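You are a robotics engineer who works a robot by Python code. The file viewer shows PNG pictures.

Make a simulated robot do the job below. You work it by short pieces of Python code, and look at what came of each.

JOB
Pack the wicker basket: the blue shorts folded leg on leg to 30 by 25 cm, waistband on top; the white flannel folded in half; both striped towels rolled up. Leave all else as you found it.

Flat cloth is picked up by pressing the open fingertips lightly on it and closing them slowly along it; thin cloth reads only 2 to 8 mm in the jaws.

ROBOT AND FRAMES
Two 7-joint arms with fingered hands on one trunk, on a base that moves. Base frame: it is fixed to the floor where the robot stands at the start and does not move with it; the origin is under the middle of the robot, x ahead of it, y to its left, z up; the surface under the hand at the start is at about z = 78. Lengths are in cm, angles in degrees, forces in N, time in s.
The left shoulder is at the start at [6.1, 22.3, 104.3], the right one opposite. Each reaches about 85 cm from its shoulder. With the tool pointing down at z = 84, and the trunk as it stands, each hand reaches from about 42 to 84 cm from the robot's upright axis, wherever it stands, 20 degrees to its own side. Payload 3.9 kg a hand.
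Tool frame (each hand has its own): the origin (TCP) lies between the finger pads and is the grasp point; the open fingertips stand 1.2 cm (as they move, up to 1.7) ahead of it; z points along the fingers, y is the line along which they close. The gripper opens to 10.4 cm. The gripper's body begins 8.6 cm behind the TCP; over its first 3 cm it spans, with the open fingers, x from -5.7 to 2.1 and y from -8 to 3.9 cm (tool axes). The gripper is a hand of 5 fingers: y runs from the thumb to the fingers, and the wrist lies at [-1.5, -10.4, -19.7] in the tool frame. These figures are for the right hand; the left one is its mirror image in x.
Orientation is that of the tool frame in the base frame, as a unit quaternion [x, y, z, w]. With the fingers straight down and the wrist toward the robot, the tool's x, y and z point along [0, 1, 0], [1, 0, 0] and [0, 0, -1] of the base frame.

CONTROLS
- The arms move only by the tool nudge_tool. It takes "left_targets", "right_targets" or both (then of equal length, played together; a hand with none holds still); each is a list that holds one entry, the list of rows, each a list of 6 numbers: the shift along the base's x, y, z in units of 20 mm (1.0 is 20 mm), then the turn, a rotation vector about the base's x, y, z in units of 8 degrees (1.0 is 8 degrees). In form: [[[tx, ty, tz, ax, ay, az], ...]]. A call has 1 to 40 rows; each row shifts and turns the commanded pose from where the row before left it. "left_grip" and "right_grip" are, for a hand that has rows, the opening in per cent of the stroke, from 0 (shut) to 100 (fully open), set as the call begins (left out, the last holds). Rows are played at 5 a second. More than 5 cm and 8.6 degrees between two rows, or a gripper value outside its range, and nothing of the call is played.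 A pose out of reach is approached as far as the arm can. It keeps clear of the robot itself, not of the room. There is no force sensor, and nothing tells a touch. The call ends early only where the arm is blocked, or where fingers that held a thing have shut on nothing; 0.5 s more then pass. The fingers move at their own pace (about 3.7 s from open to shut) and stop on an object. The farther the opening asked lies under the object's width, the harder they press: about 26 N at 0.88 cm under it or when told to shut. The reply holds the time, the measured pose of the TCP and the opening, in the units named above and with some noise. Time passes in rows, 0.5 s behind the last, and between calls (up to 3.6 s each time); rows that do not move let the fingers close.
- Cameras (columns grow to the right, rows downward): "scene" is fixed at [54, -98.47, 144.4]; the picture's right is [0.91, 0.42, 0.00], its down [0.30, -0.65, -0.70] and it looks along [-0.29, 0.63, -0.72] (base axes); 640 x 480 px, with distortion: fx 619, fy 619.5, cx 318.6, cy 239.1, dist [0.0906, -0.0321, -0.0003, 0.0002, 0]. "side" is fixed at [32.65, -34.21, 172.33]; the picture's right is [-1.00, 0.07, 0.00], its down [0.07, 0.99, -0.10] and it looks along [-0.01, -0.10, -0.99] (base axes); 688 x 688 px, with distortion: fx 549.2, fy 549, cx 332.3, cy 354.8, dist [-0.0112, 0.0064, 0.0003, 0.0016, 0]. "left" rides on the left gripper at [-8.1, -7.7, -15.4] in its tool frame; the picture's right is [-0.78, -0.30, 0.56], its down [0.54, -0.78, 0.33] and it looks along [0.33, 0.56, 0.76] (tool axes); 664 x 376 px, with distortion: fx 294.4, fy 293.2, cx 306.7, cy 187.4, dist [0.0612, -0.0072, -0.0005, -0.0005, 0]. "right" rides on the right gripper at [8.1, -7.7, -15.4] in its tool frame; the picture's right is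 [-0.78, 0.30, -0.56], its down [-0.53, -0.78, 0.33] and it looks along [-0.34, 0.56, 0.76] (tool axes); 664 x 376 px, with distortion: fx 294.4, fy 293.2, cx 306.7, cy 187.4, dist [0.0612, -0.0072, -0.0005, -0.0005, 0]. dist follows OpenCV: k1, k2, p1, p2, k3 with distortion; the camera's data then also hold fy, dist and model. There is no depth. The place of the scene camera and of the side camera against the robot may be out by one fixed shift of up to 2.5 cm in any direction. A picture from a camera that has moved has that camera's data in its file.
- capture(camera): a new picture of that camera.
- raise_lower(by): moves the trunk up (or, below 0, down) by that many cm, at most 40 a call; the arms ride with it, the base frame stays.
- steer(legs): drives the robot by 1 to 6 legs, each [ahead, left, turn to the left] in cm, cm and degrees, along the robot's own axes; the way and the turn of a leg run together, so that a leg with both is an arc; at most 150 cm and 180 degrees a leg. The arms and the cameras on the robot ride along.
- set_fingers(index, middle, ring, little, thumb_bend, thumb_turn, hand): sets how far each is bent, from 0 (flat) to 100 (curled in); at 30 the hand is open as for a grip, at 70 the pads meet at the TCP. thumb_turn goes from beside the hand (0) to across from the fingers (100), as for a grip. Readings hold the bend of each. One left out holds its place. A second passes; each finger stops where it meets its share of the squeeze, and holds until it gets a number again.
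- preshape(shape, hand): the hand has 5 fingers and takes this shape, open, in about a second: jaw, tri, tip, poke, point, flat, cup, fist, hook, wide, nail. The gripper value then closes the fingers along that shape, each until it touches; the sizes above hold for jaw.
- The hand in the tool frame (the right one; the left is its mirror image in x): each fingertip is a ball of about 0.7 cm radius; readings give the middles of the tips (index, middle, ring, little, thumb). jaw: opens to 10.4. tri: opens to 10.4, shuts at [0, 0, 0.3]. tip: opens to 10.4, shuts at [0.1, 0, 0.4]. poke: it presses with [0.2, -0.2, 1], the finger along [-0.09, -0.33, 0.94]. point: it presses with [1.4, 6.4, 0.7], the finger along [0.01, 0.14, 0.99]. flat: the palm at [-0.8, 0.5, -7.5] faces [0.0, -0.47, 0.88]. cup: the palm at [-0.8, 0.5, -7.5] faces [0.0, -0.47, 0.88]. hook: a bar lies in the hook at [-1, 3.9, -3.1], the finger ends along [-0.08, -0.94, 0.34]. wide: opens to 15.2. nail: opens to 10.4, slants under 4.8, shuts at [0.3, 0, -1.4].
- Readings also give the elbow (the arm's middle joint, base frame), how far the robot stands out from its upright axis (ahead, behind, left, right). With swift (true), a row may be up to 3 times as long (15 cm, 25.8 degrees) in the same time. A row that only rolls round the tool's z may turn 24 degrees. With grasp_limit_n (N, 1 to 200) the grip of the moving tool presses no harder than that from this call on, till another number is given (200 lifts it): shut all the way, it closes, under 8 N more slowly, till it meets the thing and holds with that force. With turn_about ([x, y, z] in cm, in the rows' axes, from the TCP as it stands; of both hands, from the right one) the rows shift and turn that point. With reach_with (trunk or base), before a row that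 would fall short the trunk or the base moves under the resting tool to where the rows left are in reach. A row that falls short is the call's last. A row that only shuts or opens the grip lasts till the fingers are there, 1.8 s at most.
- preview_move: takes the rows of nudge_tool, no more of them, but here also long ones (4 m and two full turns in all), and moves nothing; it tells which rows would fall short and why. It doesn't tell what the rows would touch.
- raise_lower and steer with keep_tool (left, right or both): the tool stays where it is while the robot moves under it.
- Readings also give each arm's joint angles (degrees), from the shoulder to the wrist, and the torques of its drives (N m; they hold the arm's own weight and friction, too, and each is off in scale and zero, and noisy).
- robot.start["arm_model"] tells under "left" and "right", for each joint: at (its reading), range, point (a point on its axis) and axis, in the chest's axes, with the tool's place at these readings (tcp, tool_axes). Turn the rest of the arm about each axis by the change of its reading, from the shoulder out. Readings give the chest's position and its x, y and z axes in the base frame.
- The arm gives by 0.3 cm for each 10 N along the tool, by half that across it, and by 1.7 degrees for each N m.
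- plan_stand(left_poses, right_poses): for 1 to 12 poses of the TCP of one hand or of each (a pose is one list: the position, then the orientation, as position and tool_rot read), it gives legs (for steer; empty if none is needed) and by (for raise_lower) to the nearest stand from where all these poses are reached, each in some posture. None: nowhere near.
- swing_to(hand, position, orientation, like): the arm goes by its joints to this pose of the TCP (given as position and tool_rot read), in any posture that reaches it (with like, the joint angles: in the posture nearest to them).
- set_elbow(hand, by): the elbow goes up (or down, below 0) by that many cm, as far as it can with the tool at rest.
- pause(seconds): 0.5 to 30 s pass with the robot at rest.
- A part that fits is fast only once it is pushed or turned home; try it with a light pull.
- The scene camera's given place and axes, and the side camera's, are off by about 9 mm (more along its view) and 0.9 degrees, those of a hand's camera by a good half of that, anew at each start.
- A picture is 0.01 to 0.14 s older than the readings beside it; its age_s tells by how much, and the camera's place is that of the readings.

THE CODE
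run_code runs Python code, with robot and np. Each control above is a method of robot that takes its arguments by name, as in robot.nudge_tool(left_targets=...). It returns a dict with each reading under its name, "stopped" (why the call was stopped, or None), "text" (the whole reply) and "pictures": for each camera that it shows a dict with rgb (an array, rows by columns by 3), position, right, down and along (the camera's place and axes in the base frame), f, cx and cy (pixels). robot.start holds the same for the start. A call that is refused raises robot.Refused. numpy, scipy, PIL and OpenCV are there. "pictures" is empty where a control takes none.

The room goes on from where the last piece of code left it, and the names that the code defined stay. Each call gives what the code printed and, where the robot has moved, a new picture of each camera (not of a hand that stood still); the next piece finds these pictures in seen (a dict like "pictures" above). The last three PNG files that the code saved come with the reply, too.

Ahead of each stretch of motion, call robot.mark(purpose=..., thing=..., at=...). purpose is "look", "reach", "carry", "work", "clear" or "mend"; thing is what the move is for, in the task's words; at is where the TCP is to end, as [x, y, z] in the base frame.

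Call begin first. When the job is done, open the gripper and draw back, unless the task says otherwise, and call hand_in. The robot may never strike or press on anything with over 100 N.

Request:
begin()

```text
The code runs in /workdir/runs/start0.
time: 0.0
left_position: [49.96, -6.67, 96.14]
left_tool_rot: [0.707, 0.707, -0.001, 0.001]
left_finger_gap: 10.38
left_shape: jaw
left_bend: [30.0, 30.0, 30.0, 30.0, 30.0, 97.0]
left_fingertips: [[-0.6, 5.83, 0.32], [1.21, 5.92, 0.39], [2.78, 6.02, 0.08], [4.33, 5.77, -1.9], [0.01, -5.83, 0.26]]
left_joint angles: [110.9, 8.0, -80.7, 97.5, 64.7, -97.9, 85.6]
left_joint torques: [15.1, 0.83, 7.0, -0.67, -0.79, 0.1, 0.0]
left_elbow: [38.1, 24.9, 110.7]
right_position: [36.92, -40.9, 91.73]
right_tool_rot: [0.707, 0.707, 0.001, -0.001]
right_finger_gap: 10.38
right_shape: jaw
right_bend: [30.0, 30.0, 30.0, 30.0, 30.0, 97.0]
right_fingertips: [[0.58, 5.78, 0.28], [-1.1, 5.88, 0.39], [-2.78, 5.85, 0.01], [-4.26, 5.77, -1.9], [0.03, -5.87, 0.23]]
right_joint angles: [43.4, 122.8, -35.5, 132.1, 93.3, -40.3, 30.8]
right_joint torques: [2.32, 6.1, 6.41, -1.26, -0.36, 0.49, 0.03]
right_elbow: [-1.8, -50.5, 119.2]
trunk travel left (down, up): [-16.8, 22.3]
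robot x, y, heading: [0.13, -0.09, -0.1]
stands out: [58.0, 43.0, 30.0, 58.0]
chest position: [2.22, -0.22, 104.96]
chest axes: [[0.9841, 0.0004, -0.1776], [0.0, 1.0, 0.0021], [0.1776, -0.002, 0.9841]]
at 0 s; pictures: scene, right, left, side
```

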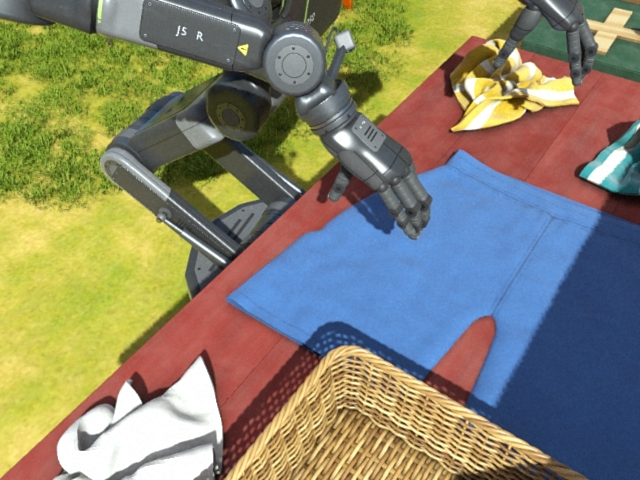

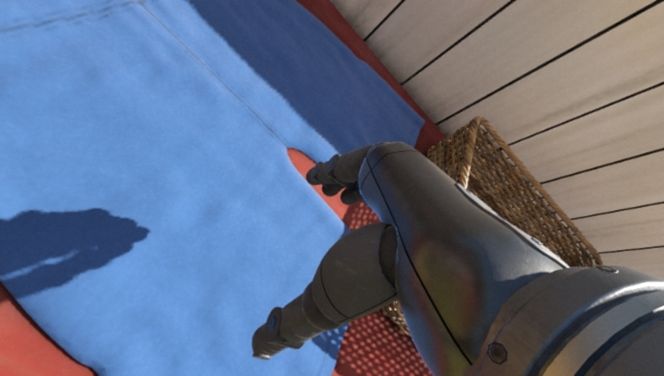

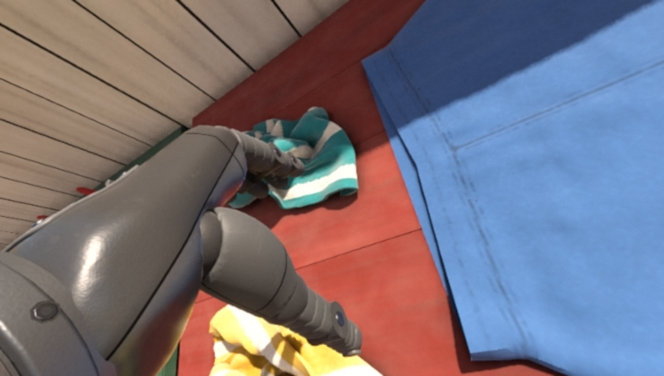

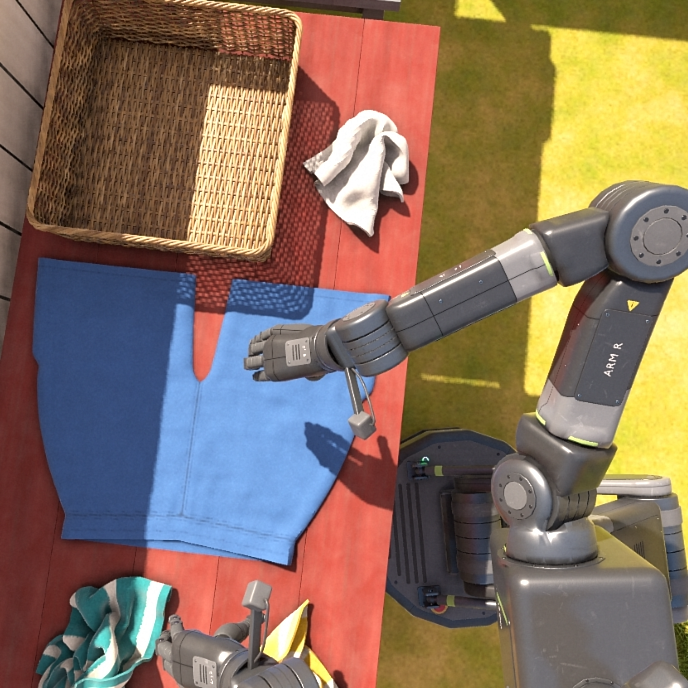

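```python
import numpy as np, cv2, json
from PIL import Image
from scipy.spatial.transform import Rotation as R
np.set_printoptions(precision=2,suppress=True)
s=robot.start
print(s.keys())
for k,v in s['pictures'].items():
    print(k,{a:(b if a!='rgb' else b.shape) for a,b in v.items()})
print(s['arm_model'])
print([m for m in dir(robot) if not m.startswith('_')])
for k,v in s['pictures'].items():
    Image.fromarray(v['rgb']).resize((v['rgb'].shape[1]*2,v['rgb'].shape[0]*2),Image.LANCZOS).save(f'st_{k}.png')
```

```text
dict_keys(['stopped', 'text', 'time', 'left_position', 'left_tool_rot', 'left_finger_gap', 'left_shape', 'left_bend', 'left_fingertips', 'left_joint angles', 'left_joint torques', 'left_elbow', 'right_position', 'right_tool_rot', 'right_finger_gap', 'right_shape', 'right_bend', 'right_fingertips', 'right_joint angles', 'right_joint torques', 'right_elbow', 'trunk travel left (down, up)', 'robot x, y, heading', 'stands out', 'chest position', 'chest axes', 'pictures', 'arm_model'])
scene {'position': array([ 54.  , -98.47, 144.4 ]), 'right': array([0.91, 0.42, 0.  ]), 'down': array([ 0.3 , -0.65, -0.7 ]), 'along': array([-0.29,  0.63, -0.72]), 'f': 619.0, 'cx': 318.6, 'cy': 239.1, 'fy': 619.5, 'dist': array([ 0.09, -0.03, -0.  ,  0.  ,  0.  ]), 'model': 'radial', 'age_s': 0.106, 'rgb': (480, 640, 3)}
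right {'position': array([ 29.28, -32.69, 107.08]), 'right': array([ 0.3 , -0.78,  0.55]), 'down': array([-0.78, -0.53, -0.33]), 'along': array([ 0.56, -0.33, -0.76]), 'f': 294.4, 'cx': 306.7, 'cy': 187.4, 'fy': 293.2, 'dist': array([ 0.06, -0.01, -0.  , -0.  ,  0.  ]), 'model': 'radial', 'age_s': 0.107, 'rgb': (376, 664, 3)}
left {'position': array([ 42.3 , -14.73, 111.55]), 'right': array([-0.3 , -0.78, -0.56]), 'down': array([-0.78,  0.54, -0.33]), 'along': array([ 0.56,  0.33, -0.76]), 'f': 294.4, 'cx': 306.7, 'cy': 187.4, 'fy': 293.2, 'dist': array([ 0.06, -0.01, -0.  , -0.  ,  0.  ]), 'model': 'radial', 'age_s': 0.11, 'rgb': (376, 664, 3)}
side {'position': array([ 32.65, -34.21, 172.33]), 'right': array([-1.  ,  0.07,  0.  ]), 'down': array([ 0.07,  0.99, -0.1 ]), 'along': array([-0.01, -0.1 , -0.99]), 'f': 549.2, 'cx': 332.3, 'cy': 354.8, 'fy': 549.0, 'dist': array([-0.01,  0.01,  0.  ,  0.  ,  0.  ]), 'model': 'radial', 'age_s': 0.11, 'rgb': (688, 688, 3)}
{'left': {'at': [110.92, 8.05, -80.65, 97.52, 64.68, -97.91, 85.59], 'range': [[-66.0, 170.0], [-23.0, 147.0], [-147.0, 147.0], [2.0, 144.0], [-164.0, 164.0], [-115.0, 115.0], [-172.0, 172.0]], 'point': [[3.89, 15.57, 0.02], [3.9, 22.52, 0.0], [12.98, 23.9, 3.48], [34.33, 25.17, 12.01], [35.68, 15.64, 14.27], [34.63, -4.65, 17.46], [38.67, -4.67, 13.72]], 'axis': [[-0.0004, -1.0, 0.002], [-0.358, 0.002, 0.9337], [-0.9246, -0.1404, -0.3542], [0.3745, -0.1628, -0.9128], [0.0511, 0.9866, -0.155], [-0.6767, -0.0799, -0.7319], [-0.7345, 0.0052, 0.6786]], 'slides': [False, False, False, False, False, False, False], 'tcp': [48.42, -6.27, -0.08], 'tool_axes': [[0.0018, 1.0, -0.0058], [0.984, -0.0007, 0.1782], [0.1782, -0.006, -0.984]]}, 'right': {'at': [43.44, 122.78, -35.52, 132.06, 93.33, -40.26, 30.78], 'range': [[-66.0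, 170.0], [-23.0, 147.0], [-147.0, 147.0], [2.0, 144.0], [-164.0, 164.0], [-115.0, 115.0], [-172.0, 172.0]], 'point': [[3.88, -15.14, 0.08], [3.88, -22.09, 0.09], [0.21, -30.34, 3.97], [-6.49, -50.23, 13.43], [3.28, -48.71, 13.22], [22.56, -41.95, 10.94], [26.6, -41.96, 7.2]], 'axis': [[-0.0004, -1.0, 0.002], [-0.7254, -0.0011, -0.6883], [-0.3729, -0.8399, 0.3944], [-0.0494, 0.4425, 0.8954], [0.9377, 0.3292, -0.1109], [0.3461, -0.8585, 0.3785], [0.7346, -0.003, -0.6785]], 'slides': [False, False, False, False, False, False, False], 'tcp': [36.36, -40.52, -6.61], 'tool_axes': [[0.0013, 1.0, -0.003], [0.984, -0.0007, 0.1784], [0.1784, -0.0032, -0.984]]}}
['Refused', 'start']
at 0 s; pictures: st_right.png, st_left.png, st_side.png
```

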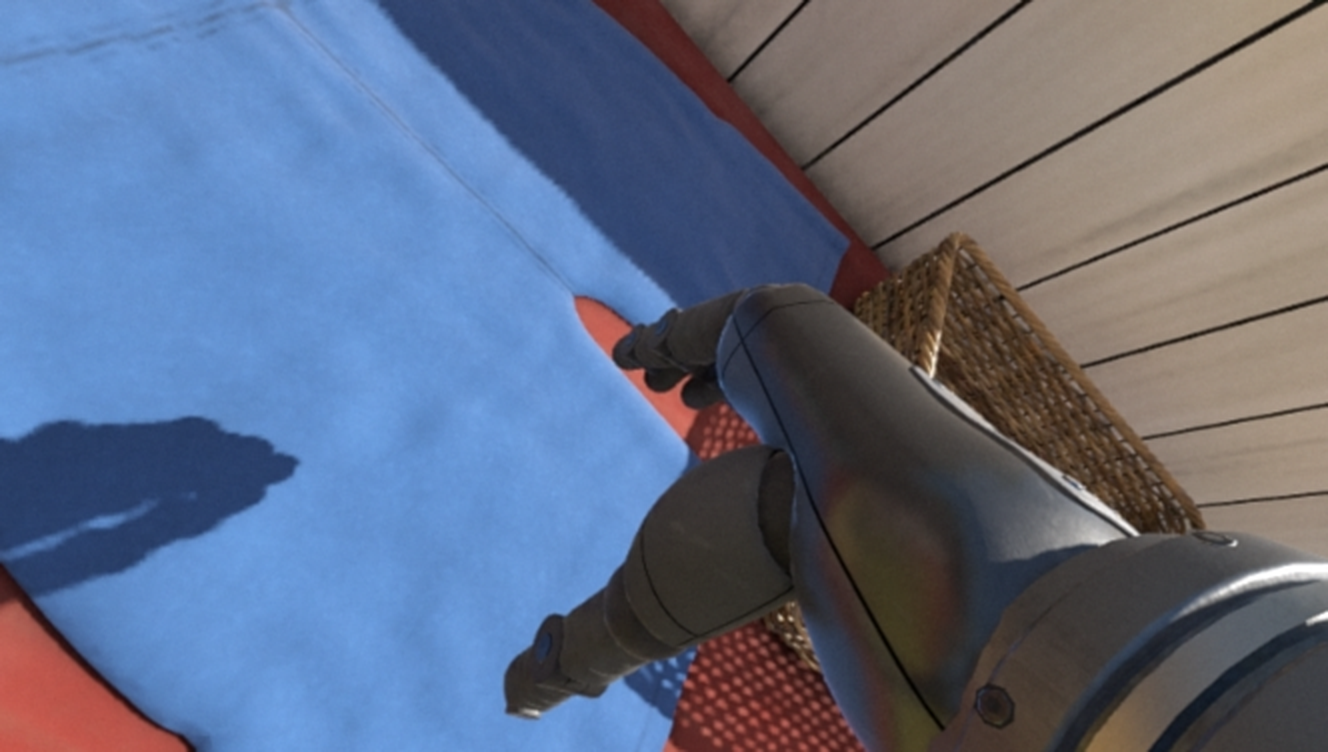

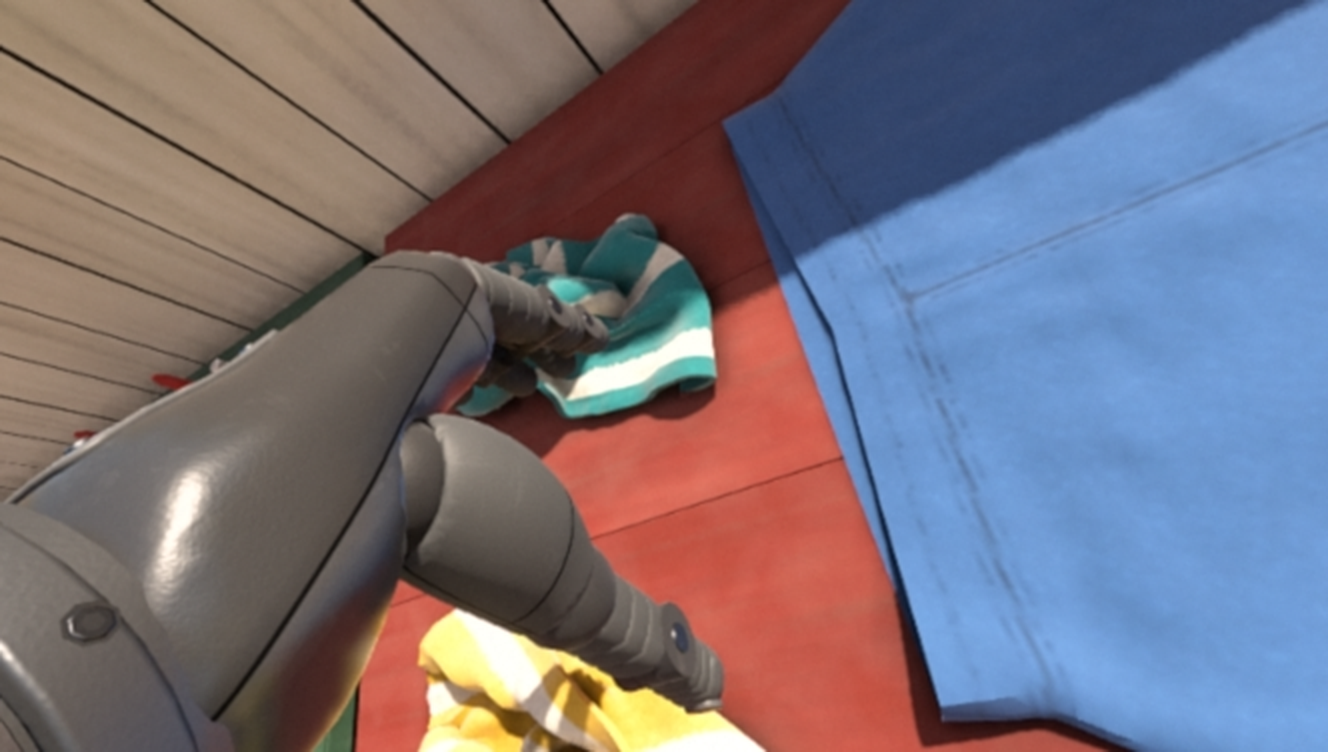

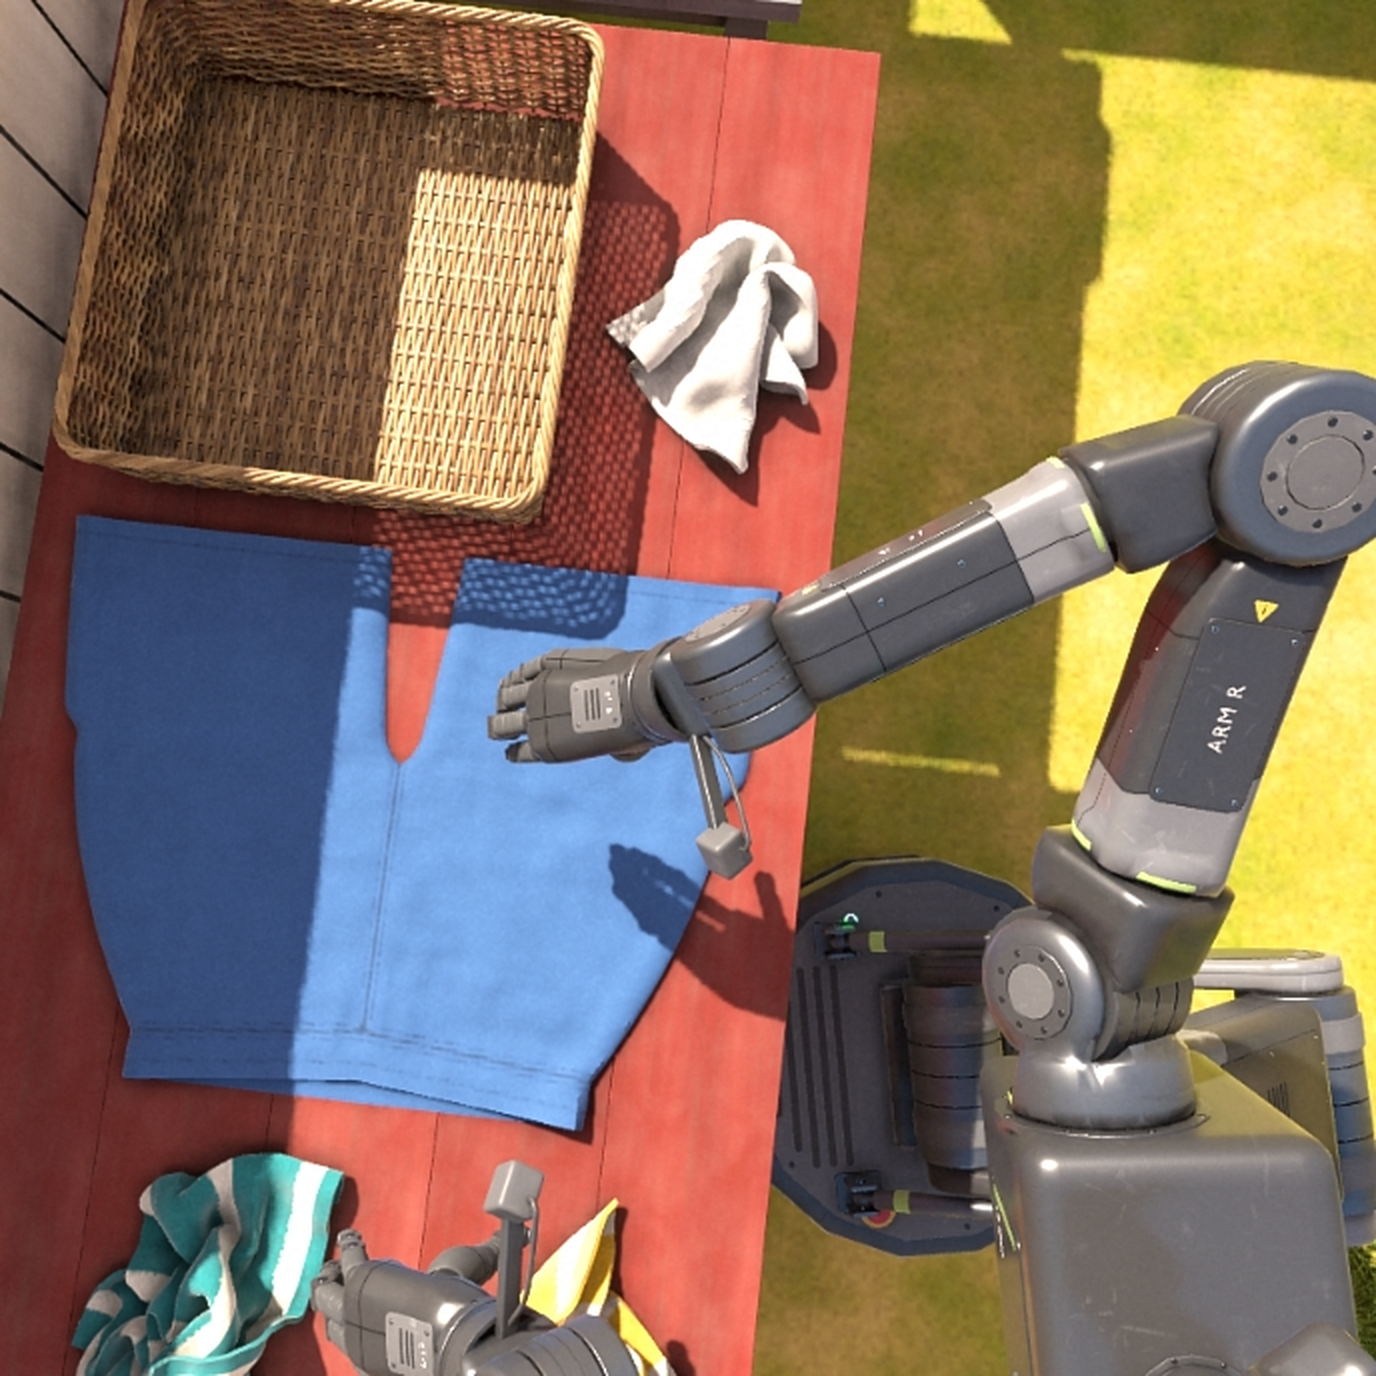

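```python
def camR(c):
    M=np.array([c['right'],c['down'],c['along']],float)
    U,S,Vt=np.linalg.svd(M); return U@Vt
def KK(c): return np.array([[c['f'],0,c['cx']],[0,c.get('fy',c['f']),c['cy']],[0,0,1.]])
def proj(c,P):
    P=np.atleast_2d(np.array(P,float))
    Q=(P-np.array(c['position']))@camR(c).T
    x=Q[:,0]/Q[:,2]; y=Q[:,1]/Q[:,2]
    k1,k2,p1,p2,k3=c['dist']; r2=x*x+y*y
    f=1+k1*r2+k2*r2**2+k3*r2**3
    xd=x*f+2*p1*x*y+p2*(r2+2*x*x); yd=y*f+p1*(r2+2*y*y)+2*p2*x*y
    uv=np.stack([c['f']*xd+c['cx'],c.get('fy',c['f'])*yd+c['cy']],1)
    uv[(Q[:,2]<=0)|(r2>3.0)]=-1e4
    return uv
def ray(c,uv):
    uv=np.atleast_2d(np.array(uv,float))
    n=cv2.undistortPoints(uv.reshape(-1,1,2),KK(c),np.array(c['dist'],float)).reshape(-1,2)
    d=np.c_[n,np.ones(len(n))]@camR(c)
    return d/np.linalg.norm(d,axis=1,keepdims=True)
def bp(c,uv,z=78.):
    d=ray(c,uv); o=np.array(c['position'])
    t=(z-o[2])/d[:,2]
    return o+d*t[:,None]
def tri(obs):
    A=np.zeros((3,3));b=np.zeros(3)
    for c,uv in obs:
        d=ray(c,uv)[0];M=np.eye(3)-np.outer(d,d);A+=M;b+=M@np.array(c['position'])
    P=np.linalg.solve(A,b)
    return P,[float(np.linalg.norm(np.cross(P-np.array(c['position']),ray(c,uv)[0]))) for c,uv in obs]
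def ortho(c,xr=(10,95),yr=(-110,30),z=78.,s=8,grid=5,name=None):
    # picture: up = +x, left = +y
    W=int((yr[1]-yr[0])*s);H=int((xr[1]-xr[0])*s)
    jj,ii=np.meshgrid(np.arange(W),np.arange(H))
    P=np.stack([xr[1]-ii/s,yr[1]-jj/s,np.full(ii.shape,z)],-1).reshape(-1,3)
    uv=proj(c,P).reshape(H,W,2).astype(np.float32)
    im=cv2.remap(np.ascontiguousarray(c['rgb']),uv[...,0],uv[...,1],cv2.INTER_CUBIC)
    if grid:
        ov=im.copy()
        for x in range(int(np.ceil(xr[0]/grid))*grid,int(xr[1])+1,grid):
            i=int(round((xr[1]-x)*s));cv2.line(ov,(0,i),(W,i),(255,255,255),1)
        for y in range(int(np.ceil(yr[0]/grid))*grid,int(yr[1])+1,grid):
            j=int(round((yr[1]-y)*s));cv2.line(ov,(j,0),(j,H),(255,255,255),1)
        im=cv2.addWeighted(im,0.75,ov,0.25,0)
        for x in range(int(np.ceil(xr[0]/grid))*grid,int(xr[1])+1,grid):
            i=int(round((xr[1]-x)*s));cv2.putText(im,str(x),(2,i+4),0,0.42,(255,255,0),1,cv2.LINE_AA)
        for y in range(int(np.ceil(yr[0]/grid))*grid,int(yr[1])+1,grid):
            j=int(round((yr[1]-y)*s));cv2.putText(im,str(y),(j-14,12),0,0.42,(255,255,0),1,cv2.LINE_AA)
    if name: Image.fromarray(im).save(name)
    return im
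P0=s['pictures']
ortho(P0['side'],s=10,name='o1.png');ortho(P0['scene'],s=10,name='o2.png')
a=ortho(P0['left'],s=10);b=ortho(P0['right'],s=10)
Image.fromarray(np.vstack([a,b])).save('o3.png')
```

```text
at 0 s; pictures: o1.png, o2.png, o3.png
```

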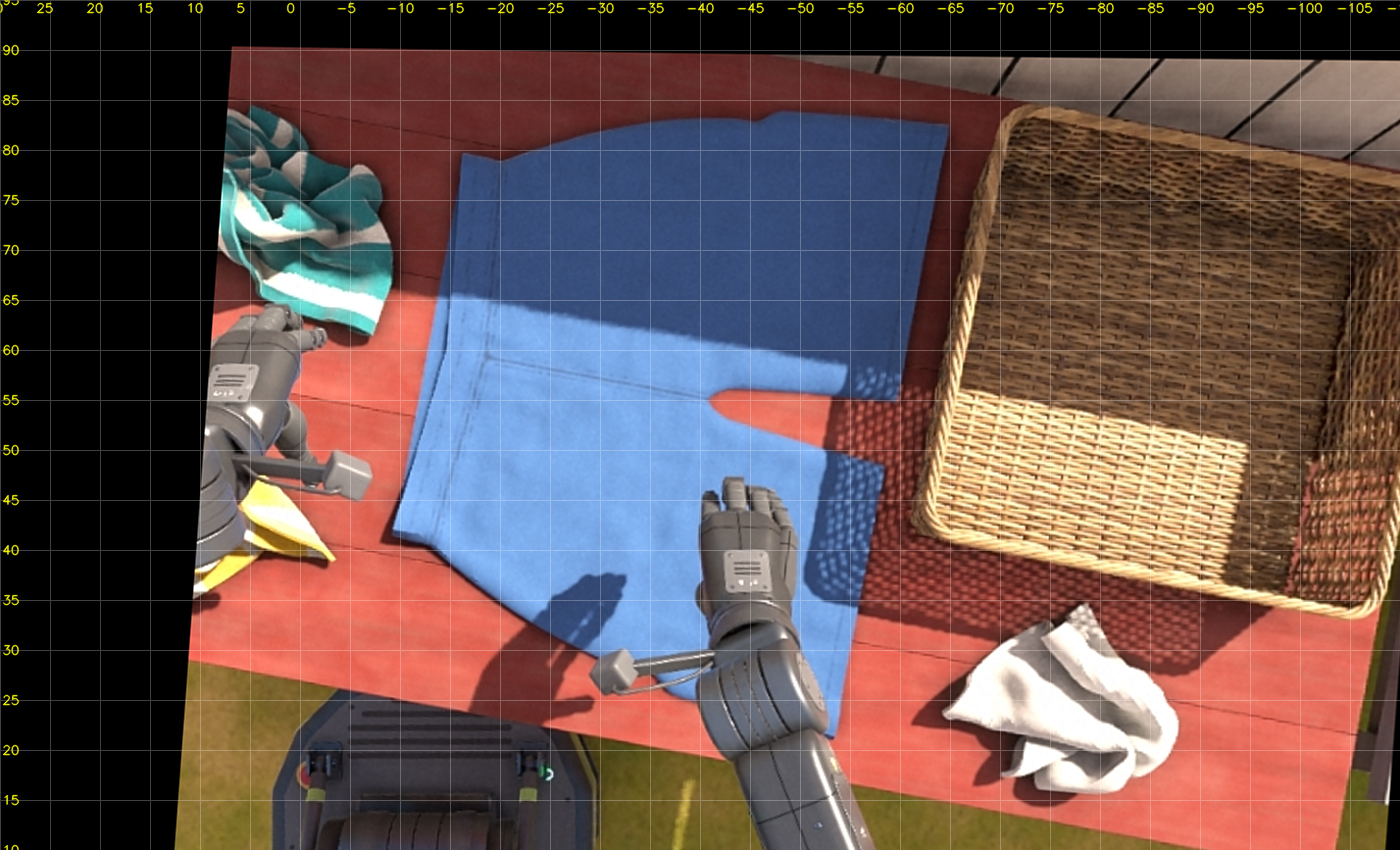

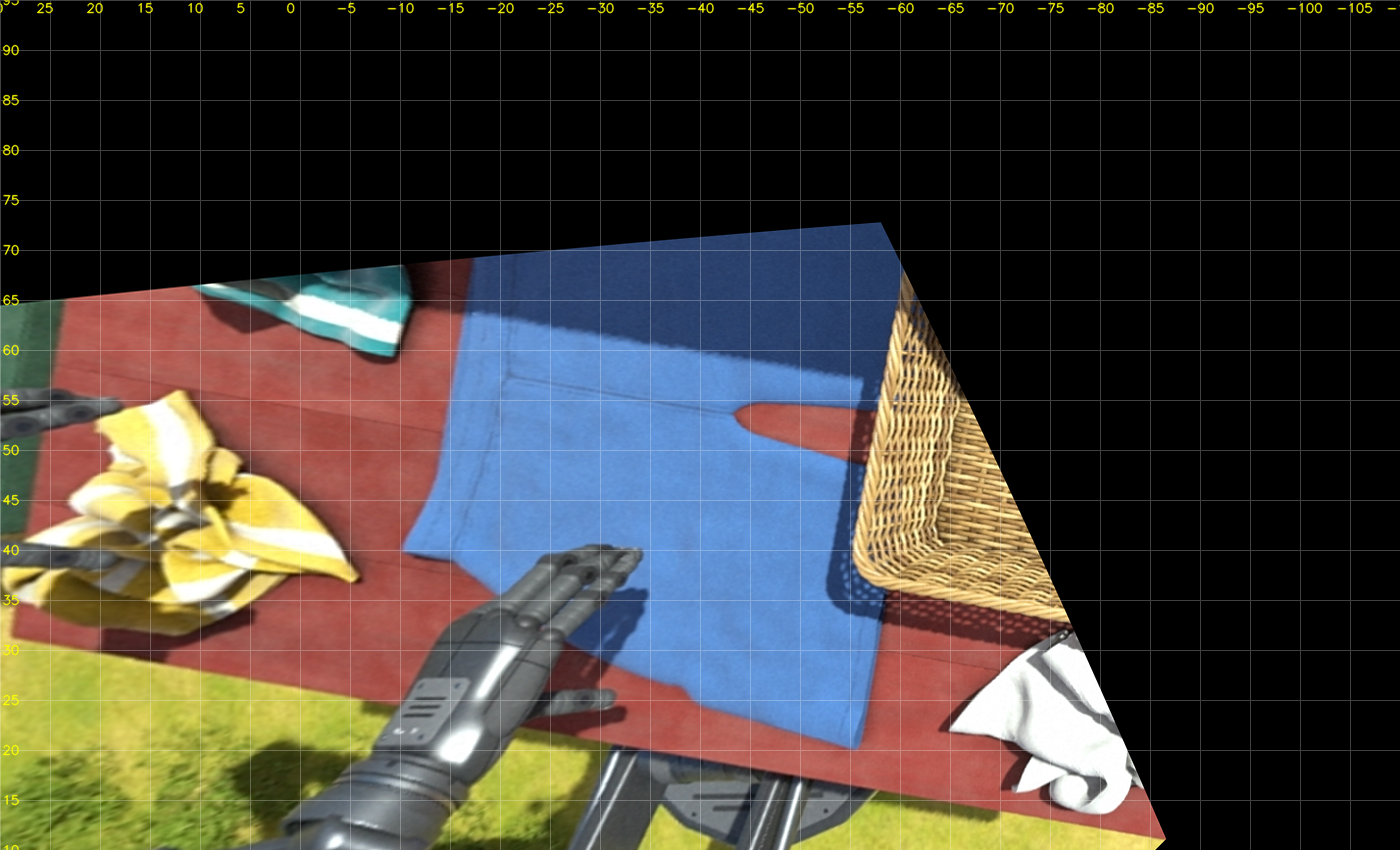

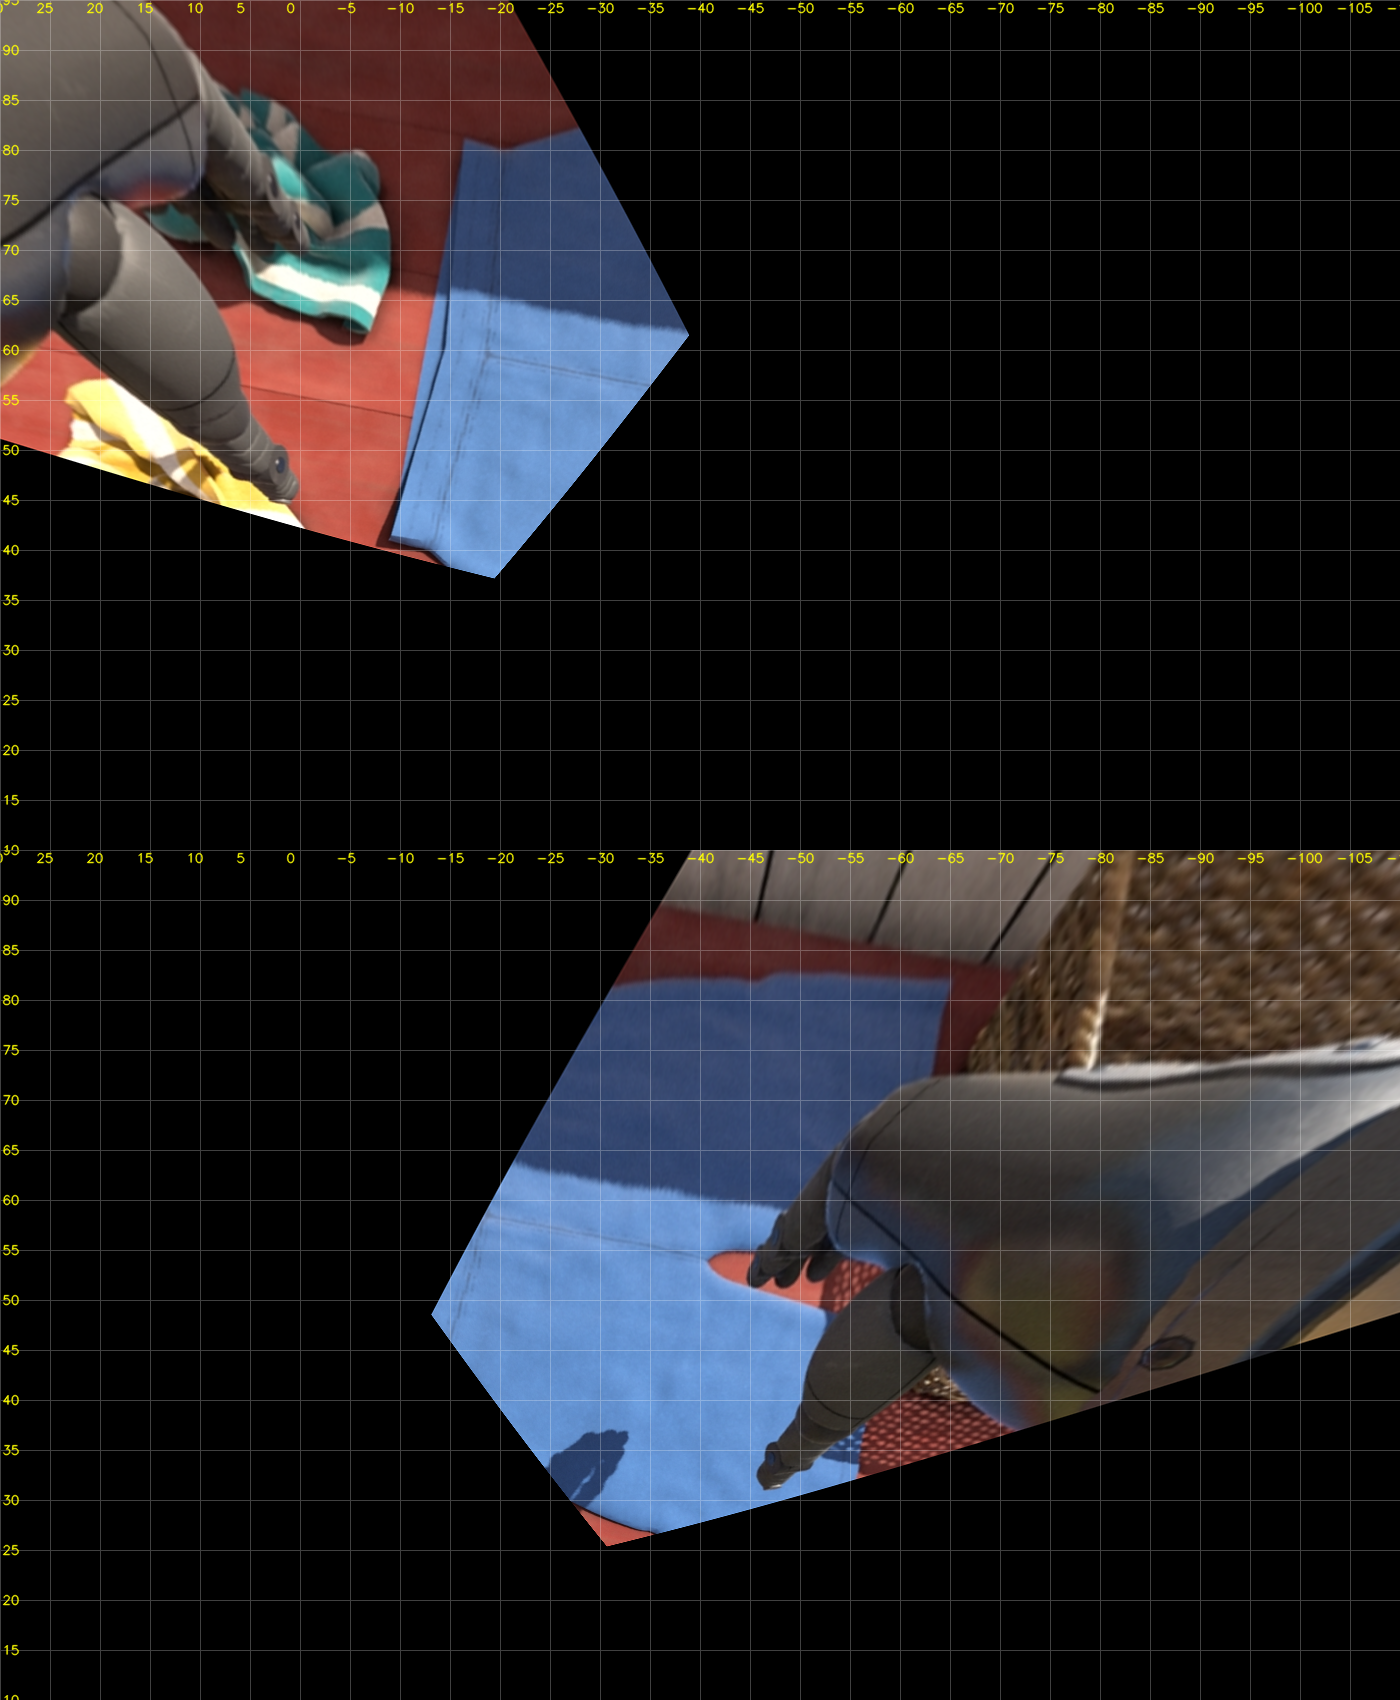

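```python
def crop(c,box,sc=4,name=None,pts=None,step=20):
    im=c['rgb'] if isinstance(c,dict) else c
    x0,y0,x1,y1=box
    M=np.array([[sc,0,-x0*sc],[0,sc,-y0*sc]],float)
    o=cv2.warpAffine(np.ascontiguousarray(im),M,((x1-x0)*sc,(y1-y0)*sc),flags=cv2.INTER_CUBIC)
    if step:
        for x in range((x0//step+1)*step,x1,step):
            cv2.line(o,((x-x0)*sc,0),((x-x0)*sc,8),(255,255,0),1);cv2.putText(o,str(x),((x-x0)*sc-12,20),0,0.4,(255,255,0),1,cv2.LINE_AA)
        for y in range((y0//step+1)*step,y1,step):
            cv2.line(o,(0,(y-y0)*sc),(8,(y-y0)*sc),(255,255,0),1);cv2.putText(o,str(y),(10,(y-y0)*sc+4),0,0.4,(255,255,0),1,cv2.LINE_AA)
    if pts is not None:
        for p in pts: cv2.circle(o,(int((p[0]-x0)*sc),int((p[1]-y0)*sc)),4,(255,0,255),1,cv2.LINE_AA)
    if name: Image.fromarray(o).save(name)
    return o
def tips(s,h):
    return np.array(s[h+'_position'])+R.from_quat(s[h+'_tool_rot']).apply(np.array(s[h+'_fingertips']))
T=np.vstack([tips(s,'left'),tips(s,'right')])
crop(P0['scene'],(0,0,640,480),2,'c1.png',proj(P0['scene'],T),step=40)
crop(P0['side'],(0,240,420,688),3,'c2.png',proj(P0['side'],T))
a=crop(P0['left'],(0,0,664,376),2,None,proj(P0['left'],T[:5]),step=40);b=crop(P0['right'],(0,0,664,376),2,None,proj(P0['right'],T[5:]),step=40)
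Image.fromarray(np.vstack([a,b])).save('c3.png')
```

```text
at 0 s; pictures: c1.png, c2.png, c3.png
```

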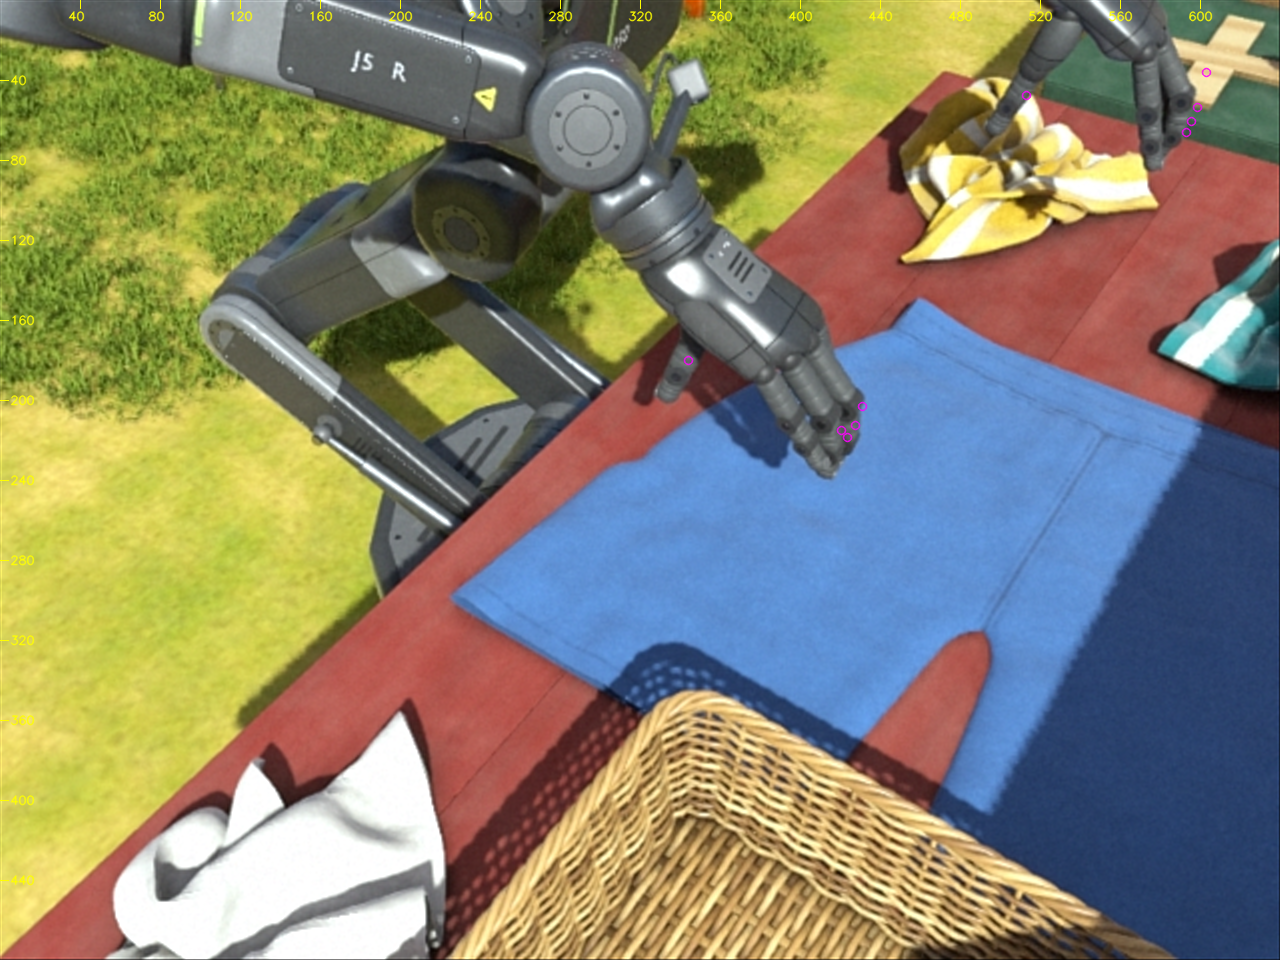

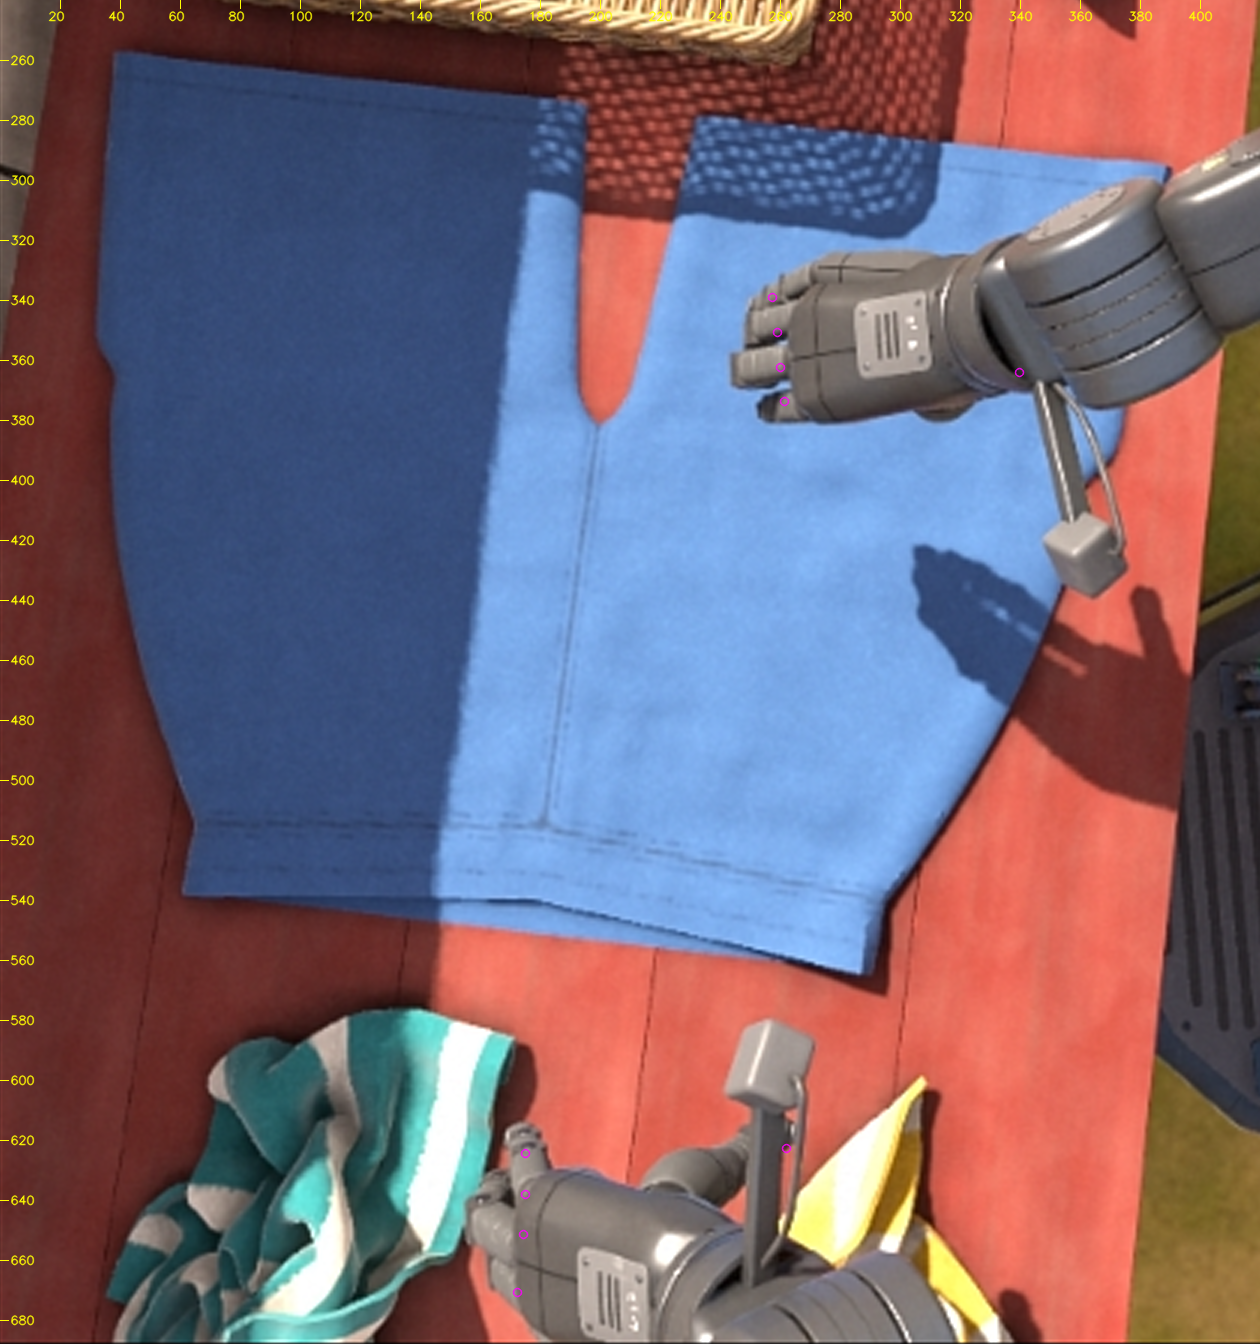

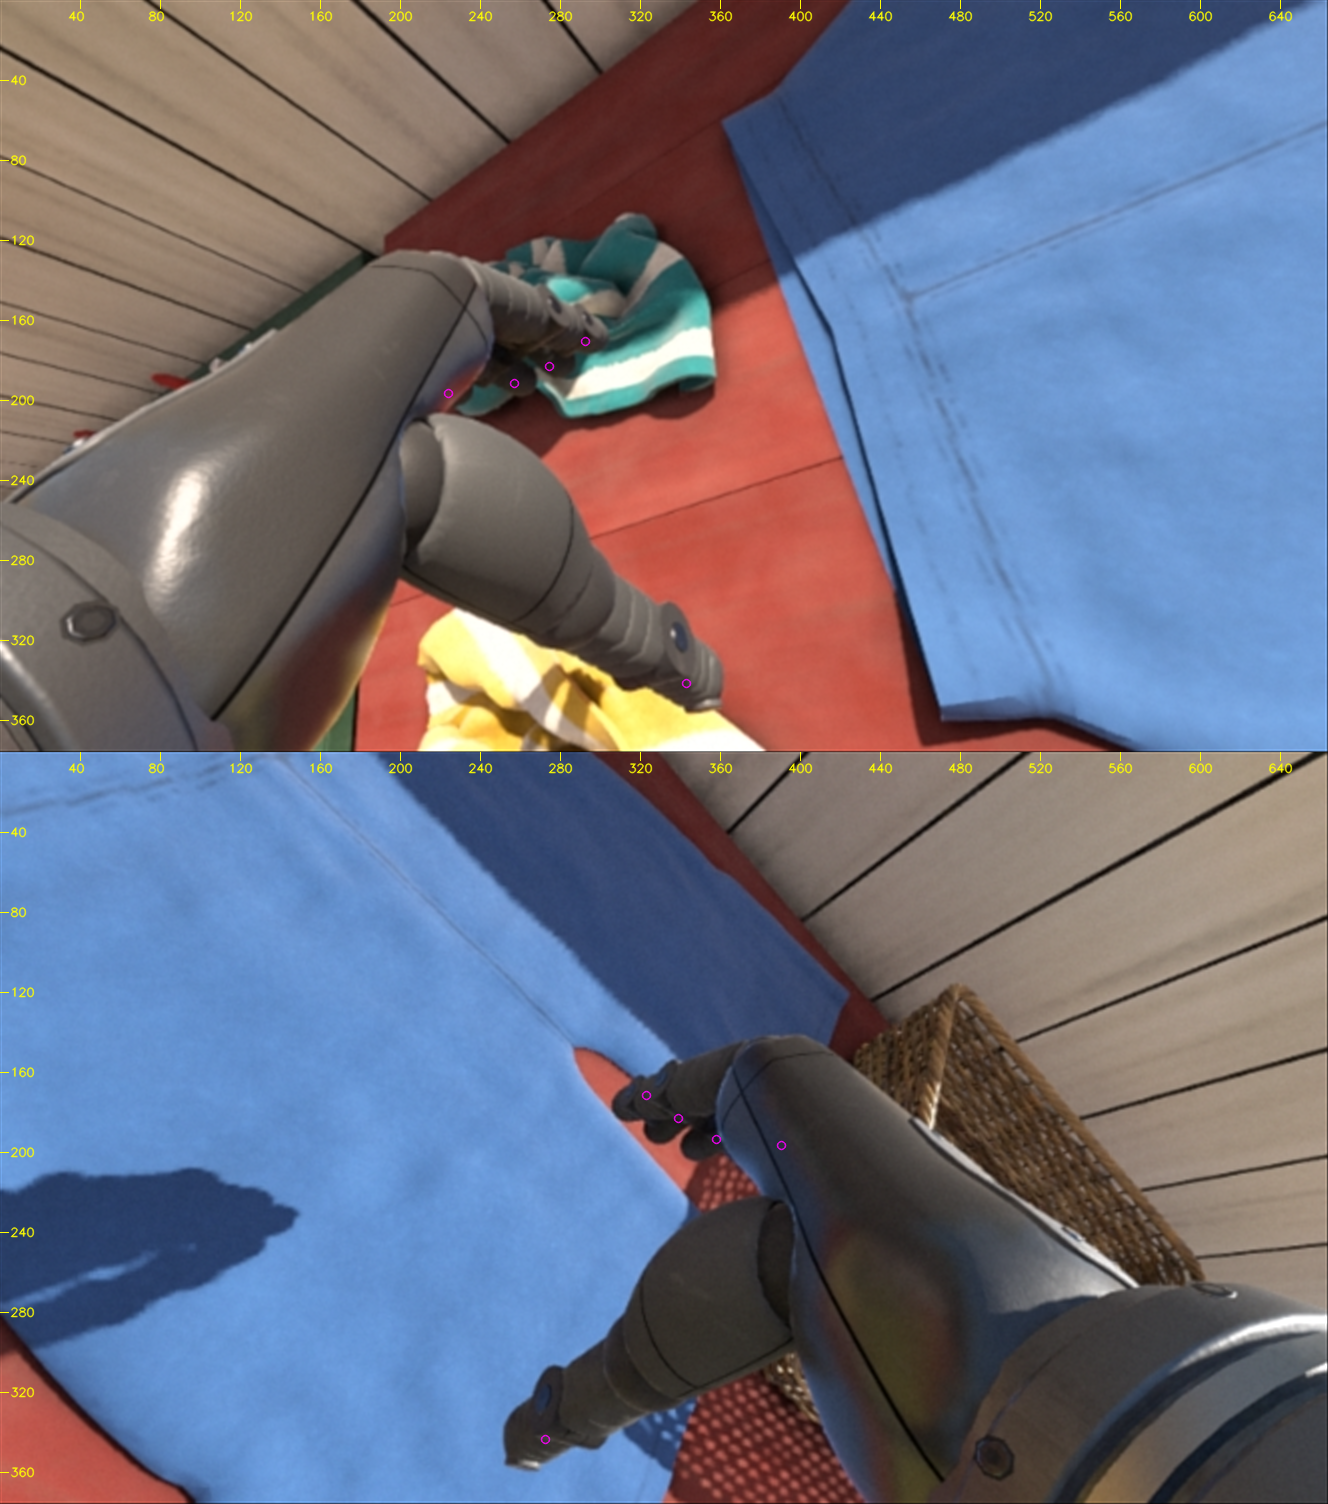

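```python
from scipy.optimize import least_squares
CAL={k:np.zeros(6) for k in ['scene','side','left','right']}
def fix(c,name,cal=None):
    p=(CAL if cal is None else cal)[name]
    M=camR(c); d=dict(c)
    d['position']=np.array(c['position'])+p[:3]@M
    M2=R.from_rotvec(np.radians(p[3:])).as_matrix()@M
    d['right'],d['down'],d['along']=M2
    return d
OBS=[ # list of (list of (camname,cam,uv)), known position or None, z prior
 ([('side',(181.5,514.5)),('scene',(551.5,217)),('left',(454,149)),('right',(141,2.5))],None,0.7),
 ([('side',(200,381.5)),('scene',(492,315.5)),('right',(287.5,148))],None,0.5),
 ([('side',(289,564.5)),('scene',(459.5,149)),('left',(471,354))],None,None),
 ([('side',(61.3,538)),('left',(361.5,61.5))],None,None),
 ([('side',(38,257.3)),('right',(425,121))],None,0.5),
 ([('side',(389.5,295)),('scene',(225.5,298.5))],None,0.5),
 ([('side',(307.5,599)),('scene',(450,131))],None,None),
 ([('side',(171.5,586)),('scene',(578.5,175.5)),('left',(358,189))],None,None),
 ([('side',(372,235.5)),('scene',(201,355.5))],None,None),
 ([('side',(403,201.5)),('scene',(127,381))],None,None),
 ([('scene',(497.5,63)),('left',(351,342))],T[4],None),
 ([('scene',(334,196)),('right',(262,346))],T[9],None),
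 ([('side',(174,619)),('scene',(577,79.5)),('left',(295,166))],T[0],None),
 ([('side',(256,376)),('right',(313,176))],T[5],None),
]
OBS=[([(n,P0[n],uv) for n,uv in o],k,z) for o,k,z in OBS]
names=['scene','side','left','right']
def solveBA(OBS,zt0=78,zsig=1.0):
    X0=np.array([tri([(fix(c,n),uv) for n,c,uv in o])[0] if k is None else k for o,k,z in OBS])
    def res(p):
        cal={n:p[6*i:6*i+6] for i,n in enumerate(names)};zt=p[24];X=p[25:].reshape(-1,3);r=[]
        for (o,k,z),x in zip(OBS,X):
            for n,c,uv in o: r+=list((proj(fix(c,n,cal),x)[0]-uv)/(1.0 if k is None else 2.0))
            if k is not None: r+=list((x-k)/0.15)
            if z is not None: r.append((x[2]-zt-z)/0.3)
        for n in names:
            r+=list(cal[n][:3]/(1.5 if n in('scene','side') else 0.35))+list(cal[n][3:]/(0.6 if n in('scene','side') else 0.35))
        r.append((zt-zt0)/zsig)
        return np.array(r)
    p0=np.r_[np.concatenate([CAL[n] for n in names]),78,X0.ravel()]
    o=least_squares(res,p0)
    return o
o=solveBA(OBS)
for i,n in enumerate(names): CAL[n]=o.x[6*i:6*i+6];print(n,CAL[n],CAL[n][:3]@camR(P0[n]))
print('zt',o.x[24],'cost',o.cost);print(o.x[25:].reshape(-1,3));print(o.fun)
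for uv in [[('side',(268,248)),('scene',(340,350))]]:
    print('rim',tri([(fix(P0[n],n),u) for n,u in uv]))
print('rim far',tri([(fix(P0['side'],'side'),(31,221)),(fix(P0['right'],'right'),(479,119))]))
```

```text
scene [ 0.22 -1.48 -1.17 -0.18 -0.75 -0.41] [0.1  0.32 1.87]
side [ 0.68  0.03 -1.71 -0.13  0.04 -0.11] [-0.66  0.25  1.7 ]
left [-0.21  0.12  0.01  0.07 -0.2  -0.12] [-0.03  0.23  0.07]
right [ 0.58 -0.28 -0.46 -0.31  0.16  0.03] [ 0.13 -0.15  0.76]
zt 77.91587307347037 cost 15.170672679505858
[[ 58.95 -18.53  78.67]
 [ 54.8  -40.94  78.17]
 [ 41.34  -9.25  80.03]
 [ 79.33 -16.23  79.12]
 [ 82.62 -65.28  78.51]
 [ 20.41 -53.6   78.5 ]
 [ 38.45  -3.29  79.02]
 [ 61.08  -6.98  79.02]
 [ 23.   -63.96  80.38]
 [ 16.55 -70.2   79.56]
 [ 43.98  -6.75  95.8 ]
 [ 31.06 -40.84  91.42]
 [ 55.85  -7.35  95.85]
 [ 42.77 -40.2   91.4 ]]
[ 0.06 -0.16  0.82  0.44  0.65  0.2  -0.45 -0.34  0.18 -0.27 -0.23 -0.3
 -0.32  0.14 -0.23 -0.81 -1.07  0.45 -0.94  0.06  0.08  0.06  0.06 -0.18
 -0.18  0.02 -0.19  0.08 -0.17  0.32  0.32  0.18  0.11  0.09  0.19  0.29
  0.69 -0.24  0.79  0.01  0.21  0.14 -0.02  0.09 -0.02 -0.18 -1.05  0.6
 -0.85 -0.14  0.81 -0.51  0.63  0.13 -0.11 -0.43 -0.65 -0.45 -0.98 -0.62
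 -0.56 -0.08 -0.73  0.34  0.06  0.06  0.2  -0.52 -0.06  0.2  -0.05  0.22
 -0.16  0.64  0.39 -0.53  0.21  1.19 -0.32  0.84  0.1   0.44  0.82 -0.37
  0.15 -0.99 -0.78 -0.29 -1.26 -0.68  0.45  0.02 -1.14 -0.21  0.06 -0.19
 -0.6   0.36  0.03  0.21 -0.56 -0.33  1.65 -0.8  -1.32 -0.88  0.47  0.08
 -0.08]
rim (array([ 40.41, -60.87,  87.85]), [0.006458531634498285, 0.006458531634510768])
rim far (array([ 78.75, -68.4 ,  87.76]), [0.03358216819934987, 0.03358216819935805])
at 0 s; pictures: none, as the robot has not moved
```

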